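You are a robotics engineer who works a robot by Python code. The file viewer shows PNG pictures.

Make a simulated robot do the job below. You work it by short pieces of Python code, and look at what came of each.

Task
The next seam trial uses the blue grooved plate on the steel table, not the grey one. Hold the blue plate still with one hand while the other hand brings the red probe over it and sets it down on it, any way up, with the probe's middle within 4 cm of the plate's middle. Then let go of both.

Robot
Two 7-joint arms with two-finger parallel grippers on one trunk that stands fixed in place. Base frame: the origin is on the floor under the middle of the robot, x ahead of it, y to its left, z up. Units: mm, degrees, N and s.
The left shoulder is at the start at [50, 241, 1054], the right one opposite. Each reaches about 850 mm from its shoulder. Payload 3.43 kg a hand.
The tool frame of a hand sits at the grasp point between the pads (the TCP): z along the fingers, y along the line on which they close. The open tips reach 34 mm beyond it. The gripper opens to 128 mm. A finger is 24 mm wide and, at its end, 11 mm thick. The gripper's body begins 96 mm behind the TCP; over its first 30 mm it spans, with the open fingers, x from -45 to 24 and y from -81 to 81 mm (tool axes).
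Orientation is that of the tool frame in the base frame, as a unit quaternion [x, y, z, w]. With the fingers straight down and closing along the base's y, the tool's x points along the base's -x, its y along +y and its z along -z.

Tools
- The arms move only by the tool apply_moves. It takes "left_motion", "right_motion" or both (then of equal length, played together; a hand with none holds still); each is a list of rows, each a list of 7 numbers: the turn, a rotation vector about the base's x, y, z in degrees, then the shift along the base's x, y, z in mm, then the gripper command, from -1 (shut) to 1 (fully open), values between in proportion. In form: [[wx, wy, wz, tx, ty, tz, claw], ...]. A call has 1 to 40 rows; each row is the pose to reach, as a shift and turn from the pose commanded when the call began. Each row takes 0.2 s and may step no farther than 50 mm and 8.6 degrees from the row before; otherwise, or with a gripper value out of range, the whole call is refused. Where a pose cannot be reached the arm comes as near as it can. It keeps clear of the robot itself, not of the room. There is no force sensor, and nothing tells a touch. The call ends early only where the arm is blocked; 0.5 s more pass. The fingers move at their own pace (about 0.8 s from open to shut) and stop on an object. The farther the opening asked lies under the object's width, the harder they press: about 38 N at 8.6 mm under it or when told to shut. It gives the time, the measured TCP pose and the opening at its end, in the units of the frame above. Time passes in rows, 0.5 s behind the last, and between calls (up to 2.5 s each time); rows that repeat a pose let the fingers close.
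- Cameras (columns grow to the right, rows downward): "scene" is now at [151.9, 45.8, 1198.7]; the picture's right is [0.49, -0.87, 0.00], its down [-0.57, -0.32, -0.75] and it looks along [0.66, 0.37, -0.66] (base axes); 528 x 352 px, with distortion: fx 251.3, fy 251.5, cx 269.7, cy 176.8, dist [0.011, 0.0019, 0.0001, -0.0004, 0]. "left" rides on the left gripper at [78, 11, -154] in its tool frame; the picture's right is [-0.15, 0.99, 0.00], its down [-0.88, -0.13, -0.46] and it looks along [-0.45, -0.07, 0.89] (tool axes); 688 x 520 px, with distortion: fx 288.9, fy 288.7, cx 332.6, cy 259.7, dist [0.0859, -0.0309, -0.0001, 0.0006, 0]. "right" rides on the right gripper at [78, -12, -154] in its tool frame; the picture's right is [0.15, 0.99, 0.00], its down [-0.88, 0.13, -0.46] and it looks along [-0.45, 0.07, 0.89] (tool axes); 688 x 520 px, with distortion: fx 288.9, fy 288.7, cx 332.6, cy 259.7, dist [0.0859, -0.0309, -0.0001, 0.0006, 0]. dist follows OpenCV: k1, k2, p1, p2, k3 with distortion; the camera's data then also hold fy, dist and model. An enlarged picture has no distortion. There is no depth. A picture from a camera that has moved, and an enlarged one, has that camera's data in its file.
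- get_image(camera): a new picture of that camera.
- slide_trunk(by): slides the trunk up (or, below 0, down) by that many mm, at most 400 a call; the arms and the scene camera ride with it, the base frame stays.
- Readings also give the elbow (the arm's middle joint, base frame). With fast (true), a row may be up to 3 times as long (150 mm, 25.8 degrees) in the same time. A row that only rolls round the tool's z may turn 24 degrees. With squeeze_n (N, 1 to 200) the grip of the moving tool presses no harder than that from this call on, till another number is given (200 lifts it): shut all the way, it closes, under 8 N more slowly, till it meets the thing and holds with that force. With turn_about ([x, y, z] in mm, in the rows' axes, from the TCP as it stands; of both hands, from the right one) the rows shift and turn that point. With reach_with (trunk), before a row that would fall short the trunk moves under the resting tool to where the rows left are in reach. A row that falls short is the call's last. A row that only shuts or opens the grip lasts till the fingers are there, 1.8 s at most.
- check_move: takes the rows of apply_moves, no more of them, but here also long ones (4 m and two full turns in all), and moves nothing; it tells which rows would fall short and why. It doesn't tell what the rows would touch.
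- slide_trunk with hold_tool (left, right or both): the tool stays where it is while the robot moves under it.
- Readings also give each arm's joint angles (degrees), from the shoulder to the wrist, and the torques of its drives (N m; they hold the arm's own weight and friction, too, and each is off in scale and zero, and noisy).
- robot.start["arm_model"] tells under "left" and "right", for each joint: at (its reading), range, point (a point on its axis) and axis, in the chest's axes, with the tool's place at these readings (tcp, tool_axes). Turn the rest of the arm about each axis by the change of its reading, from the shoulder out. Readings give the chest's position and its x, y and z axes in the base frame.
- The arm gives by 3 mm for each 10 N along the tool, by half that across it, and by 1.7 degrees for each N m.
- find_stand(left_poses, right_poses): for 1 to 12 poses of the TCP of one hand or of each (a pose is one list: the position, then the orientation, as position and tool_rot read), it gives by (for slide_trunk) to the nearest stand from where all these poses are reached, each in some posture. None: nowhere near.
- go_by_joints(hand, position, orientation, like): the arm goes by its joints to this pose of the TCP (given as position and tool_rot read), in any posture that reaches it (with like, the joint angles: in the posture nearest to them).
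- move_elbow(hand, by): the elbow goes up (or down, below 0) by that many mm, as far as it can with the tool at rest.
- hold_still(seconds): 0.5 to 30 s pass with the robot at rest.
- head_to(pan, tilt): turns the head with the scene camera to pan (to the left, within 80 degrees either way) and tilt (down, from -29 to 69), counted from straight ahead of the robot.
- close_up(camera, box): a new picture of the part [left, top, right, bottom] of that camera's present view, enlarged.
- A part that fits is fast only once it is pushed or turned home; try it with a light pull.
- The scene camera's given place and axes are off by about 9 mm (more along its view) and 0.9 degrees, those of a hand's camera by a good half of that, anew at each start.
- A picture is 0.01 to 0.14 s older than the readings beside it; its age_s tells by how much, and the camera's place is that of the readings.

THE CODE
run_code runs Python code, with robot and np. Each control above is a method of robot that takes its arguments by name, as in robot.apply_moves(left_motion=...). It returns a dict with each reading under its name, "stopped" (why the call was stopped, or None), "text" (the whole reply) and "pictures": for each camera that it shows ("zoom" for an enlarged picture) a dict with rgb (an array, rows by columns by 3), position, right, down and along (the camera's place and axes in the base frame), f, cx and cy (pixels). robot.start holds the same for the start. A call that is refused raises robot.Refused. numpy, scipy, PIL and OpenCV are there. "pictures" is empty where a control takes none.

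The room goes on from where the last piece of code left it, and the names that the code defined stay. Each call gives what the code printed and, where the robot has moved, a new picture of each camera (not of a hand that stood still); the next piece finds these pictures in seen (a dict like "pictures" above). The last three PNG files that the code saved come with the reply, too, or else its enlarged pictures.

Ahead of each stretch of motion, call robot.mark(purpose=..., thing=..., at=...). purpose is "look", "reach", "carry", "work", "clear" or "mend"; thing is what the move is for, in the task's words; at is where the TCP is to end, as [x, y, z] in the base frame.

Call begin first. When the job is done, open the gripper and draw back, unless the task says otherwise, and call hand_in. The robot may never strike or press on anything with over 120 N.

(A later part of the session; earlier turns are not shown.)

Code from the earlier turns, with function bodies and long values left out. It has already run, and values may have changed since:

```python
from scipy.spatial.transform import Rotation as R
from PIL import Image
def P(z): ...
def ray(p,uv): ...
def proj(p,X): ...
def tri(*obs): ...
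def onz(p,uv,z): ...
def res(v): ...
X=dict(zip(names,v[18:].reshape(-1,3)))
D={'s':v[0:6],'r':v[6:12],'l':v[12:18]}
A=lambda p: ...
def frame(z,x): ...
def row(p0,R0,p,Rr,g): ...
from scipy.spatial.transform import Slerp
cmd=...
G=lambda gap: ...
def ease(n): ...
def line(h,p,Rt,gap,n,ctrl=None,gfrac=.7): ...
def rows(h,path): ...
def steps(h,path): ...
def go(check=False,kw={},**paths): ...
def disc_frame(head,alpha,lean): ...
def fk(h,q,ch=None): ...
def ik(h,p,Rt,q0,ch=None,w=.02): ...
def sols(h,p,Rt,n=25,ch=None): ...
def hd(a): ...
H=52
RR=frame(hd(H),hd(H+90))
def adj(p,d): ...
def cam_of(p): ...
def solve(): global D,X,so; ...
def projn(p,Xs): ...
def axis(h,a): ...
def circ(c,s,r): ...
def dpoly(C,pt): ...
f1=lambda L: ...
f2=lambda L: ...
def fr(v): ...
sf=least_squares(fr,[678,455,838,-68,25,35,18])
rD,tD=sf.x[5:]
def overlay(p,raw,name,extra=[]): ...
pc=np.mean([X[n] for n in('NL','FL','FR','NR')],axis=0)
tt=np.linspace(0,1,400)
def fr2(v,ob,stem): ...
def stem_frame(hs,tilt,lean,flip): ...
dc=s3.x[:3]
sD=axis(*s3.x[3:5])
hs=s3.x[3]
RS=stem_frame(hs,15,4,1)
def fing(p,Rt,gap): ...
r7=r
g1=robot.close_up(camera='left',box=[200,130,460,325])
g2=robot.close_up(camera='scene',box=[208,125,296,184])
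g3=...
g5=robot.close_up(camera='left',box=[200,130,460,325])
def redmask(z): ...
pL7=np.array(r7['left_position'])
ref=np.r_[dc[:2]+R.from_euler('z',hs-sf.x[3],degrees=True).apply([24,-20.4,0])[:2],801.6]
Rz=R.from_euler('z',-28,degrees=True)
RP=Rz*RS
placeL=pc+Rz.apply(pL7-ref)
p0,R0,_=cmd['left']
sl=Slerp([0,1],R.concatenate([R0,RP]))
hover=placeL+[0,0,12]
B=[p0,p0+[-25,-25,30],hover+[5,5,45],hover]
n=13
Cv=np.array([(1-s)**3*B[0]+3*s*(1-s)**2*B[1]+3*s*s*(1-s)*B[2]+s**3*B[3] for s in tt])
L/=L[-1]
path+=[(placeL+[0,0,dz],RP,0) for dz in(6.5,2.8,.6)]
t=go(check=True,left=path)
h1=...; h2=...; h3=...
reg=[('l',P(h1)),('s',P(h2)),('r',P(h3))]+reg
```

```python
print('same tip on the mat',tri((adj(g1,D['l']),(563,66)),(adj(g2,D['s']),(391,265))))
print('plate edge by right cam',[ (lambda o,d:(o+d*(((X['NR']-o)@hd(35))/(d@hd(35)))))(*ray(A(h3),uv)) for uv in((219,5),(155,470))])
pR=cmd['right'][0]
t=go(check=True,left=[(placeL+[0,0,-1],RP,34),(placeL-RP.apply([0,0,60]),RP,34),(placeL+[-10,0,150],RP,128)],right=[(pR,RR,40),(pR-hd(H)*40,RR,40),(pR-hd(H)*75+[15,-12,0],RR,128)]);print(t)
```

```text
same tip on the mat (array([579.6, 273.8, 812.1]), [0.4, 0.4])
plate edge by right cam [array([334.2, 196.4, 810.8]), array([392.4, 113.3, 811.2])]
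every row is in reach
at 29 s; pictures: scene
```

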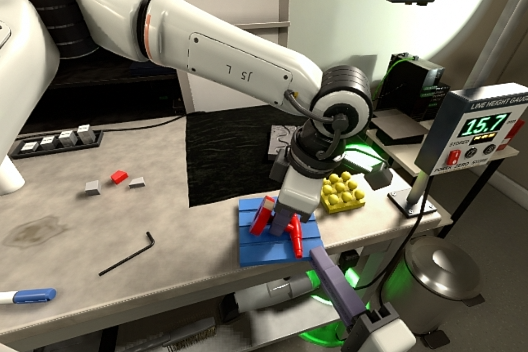

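```python
seat=placeL+[0,0,-.7];zP=RP.as_matrix()[:,2]
outL=seat-zP*70+[-25,25,75]
robot.mark(purpose='clear',thing='red probe',at=outL.round().tolist())
path=[(seat,RP,0),(seat,RP,32)]
save=cmd['left'];cmd['left']=[seat,RP,32]
ret=line('left',outL,RP,32,7,ctrl=seat-zP*105);cmd['left']=save
ret=[(p,Rt,32 if p[2]<925 else 80) for p,Rt,_ in ret]
print([(RP.inv().apply(p-seat).round().tolist(),g) for p,_,g in ret])
t=go(check=True,left=path+ret);print(t)
if 'every row' in t:
    r=go(left=path+ret);r10=r
    k1=robot.close_up(camera='scene',box=[215,170,380,280])
```

```text
[([-0.0, 0.0, -17.0], 32), ([-2.0, 1.0, -43.0], 32), ([-8.0, 2.0, -73.0], 80), ([-17.0, 5.0, -99.0], 80), ([-29.0, 8.0, -118.0], 80), ([-41.0, 11.0, -130.0], 80), ([-49.0, 14.0, -136.0], 80)]
every row is in reach
time_s: 31.2
left_position: [394.6, 179.4, 996.3]
left_tool_rot: [0.779, -0.613, -0.08, -0.108]
left_finger_gap: 80.1
left_joint angles: [130.4, 31.6, -107.0, 105.3, -62.3, 101.4, -9.3]
left_joint torques: [12.65, -1.68, 4.61, -3.87, -0.06, 0.34, 0.01]
left_elbow: [262.4, 386.3, 1226.3]
right_position: [394.6, 73.0, 806.7]
right_tool_rot: [0.231, 0.669, 0.668, 0.231]
right_finger_gap: 11.8
right_joint angles: [-2.9, 19.4, -43.6, 119.3, -153.0, 13.6, -104.4]
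right_joint torques: [5.44, -2.02, 0.31, 6.1, 0.22, -1.14, 0.32]
right_elbow: [48.3, -329.0, 758.3]
left joints allow a turn about the tool's z of: [160.0, -200.0]
trunk travel left (down, up): [-225.0, 176.0]
chest position: [0.5, 1.1, 1054.0]
chest axes: [[1.0, 0.0, -0.0001], [0.0, 1.0, 0.0], [0.0001, 0.0, 1.0]]
head pan, tilt: [29.2, 41.1]
at 31 s; pictures: scene, left, 086_zoom.png
```

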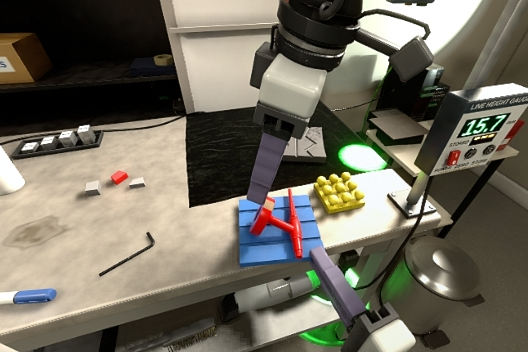

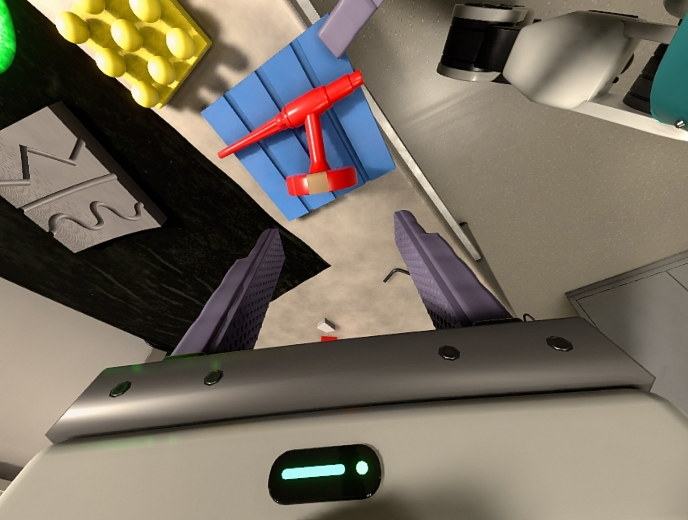

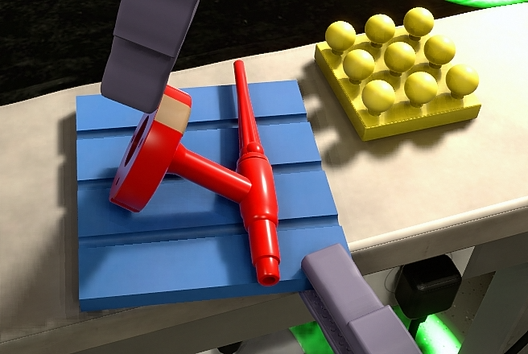

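```python
pR=cmd['right'][0].copy()
outR=pR-hd(H)*100+hd(H-90)*45
save=cmd['right'];cmd['right']=[pR,RR,44]
ret=line('right',outR,RR,44,6,ctrl=pR-hd(H)*65);cmd['right']=save
ret=[(p,Rt,44 if np.linalg.norm(p-pR)<45 else 80) for p,Rt,_ in ret]
path=[(pR,RR,44)]+ret
print([(RR.inv().apply(p-pR).round().tolist(),g) for p,_,g in path])
t=go(check=True,right=path);print(t)
if 'every row' in t:
    robot.mark(purpose='clear',thing='blue grooved plate',at=outR.round().tolist())
    r=go(right=path);r11=r
    k2=robot.close_up(camera='scene',box=[215,170,380,280])
    k3=robot.close_up(camera='left',box=[160,0,460,225])
```

```text
[([0.0, 0.0, 0.0], 44), ([-0.0, -0.0, -13.0], 44), ([-4.0, -0.0, -34.0], 44), ([-11.0, -0.0, -58.0], 80), ([-23.0, -0.0, -78.0], 80), ([-36.0, -0.0, -93.0], 80), ([-45.0, -0.0, -100.0], 80)]
every row is in reach
time_s: 33.7
left_position: [394.8, 179.4, 995.9]
left_tool_rot: [0.779, -0.613, -0.08, -0.108]
left_finger_gap: 80.1
left_joint angles: [130.3, 31.6, -107.1, 105.2, -62.4, 101.3, -9.3]
left_joint torques: [13.34, -1.7, 4.71, -3.64, -0.11, 0.26, 0.0]
left_elbow: [262.0, 388.6, 1224.7]
right_position: [367.7, -32.0, 806.0]
right_tool_rot: [0.231, 0.669, 0.668, 0.229]
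right_finger_gap: 80.1
right_joint angles: [-8.7, 44.5, -39.3, 128.3, -132.0, 0.0, -111.7]
right_joint torques: [3.97, 2.97, 2.53, 6.15, 0.02, -0.89, 0.3]
right_elbow: [30.3, -449.8, 827.1]
right joints allow a turn about the tool's z of: [360.0, -90.0]
trunk travel left (down, up): [-225.0, 176.0]
chest position: [0.5, 1.1, 1054.3]
chest axes: [[1.0, 0.0, 0.0], [0.0, 1.0, -0.0001], [0.0, 0.0001, 1.0]]
head pan, tilt: [29.2, 41.1]
at 34 s; pictures: scene, right, 090_zoom.png, 091_zoom.png
```

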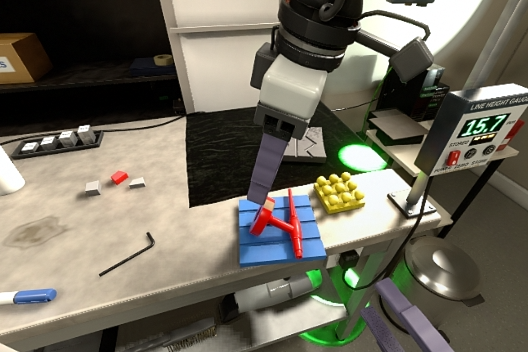

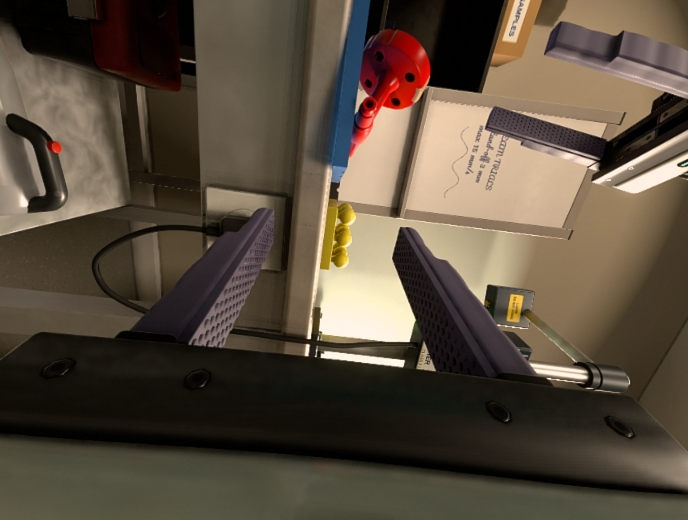

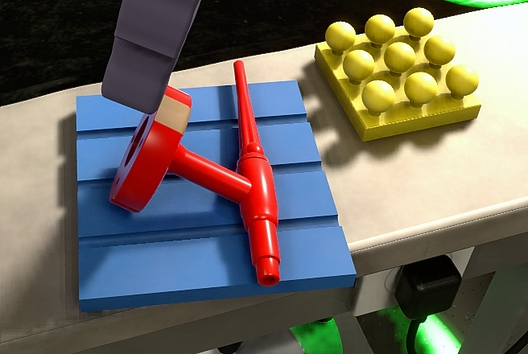

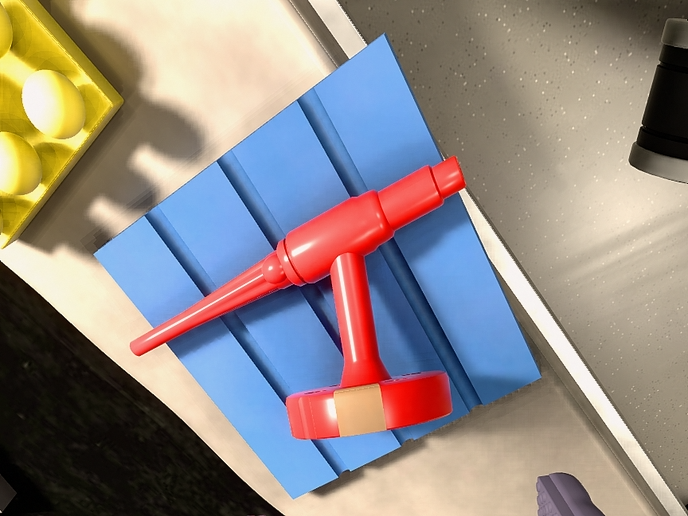

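```python
ak2,ak3=adj(k2,D['s']),adj(k3,D['l'])
cn={'NL':((79,299),(541,377)),'FL':((77,97),(293,498)),'FR':((296,81),(94,254)),'NR':((356,274),(385,34))}
cc={n:tri((ak2,a),(ak3,b))[0] for n,(a,b) in cn.items()}
for n in cc: print(n,cc[n],'shift',cc[n]-X[n])
pc2=np.mean(list(cc.values()),axis=0)
nt=tri((ak2,(268,278)),(ak3,(461,172)))[0];ft=tri((ak2,(239,63)),(ak3,(134,349)))[0]
Rt_=R.from_euler('z',np.degrees(np.arctan2(*(ft-nt)[1::-1]))-np.degrees(np.arctan2(416.7-274.7,666.8-579.5)),degrees=True)
dcn=nt+Rt_.apply(dc-[579.5,274.7,810.6]);sn=Rt_.apply(sD)
cloud=np.vstack([circ(dcn+sg*tD/2*sn,sn,rD) for sg in(-1,1)]+[[nt,ft]])
print('plate middle',pc2,'tips',nt,ft,'disc',dcn)
for nm,m in(('stem middle',dcn+35*sn),('balance point',dcn+25*sn),('box middle',(cloud.min(0)+cloud.max(0))/2)): print(nm,m,np.linalg.norm((m-pc2)[:2]).round(1))
print('grey corner',onz(adj(robot.get_image(camera='left')['pictures']['left'],D['l']),(160,222),819))
```

```text
NL [329.2 202.6 812.6] shift [-0.2 -1.7 -0.1]
FL [452. 288. 812.] shift [-0.  -1.  -0.7]
FR [538.1 165.7 811.5] shift [-0.  -0.9 -1.2]
NR [414.8  79.4 812.8] shift [-0.5 -1.1  0.1]
plate middle [433.5 184.  812.2] tips [381.9 117.8 824.9] [523.2 202.5 823.7] disc [410.7 205.9 852.3]
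stem middle [419.  174.7 838.8] 17.3
balance point [416.6 183.6 842.7] 16.9
box middle [448.6 173.7 852.3] 18.2
grey corner [618.1 303.2 819. ]
at 34 s; pictures: none, as the robot has not moved
```

Request:
hand_in()

```text
Handed in.
```

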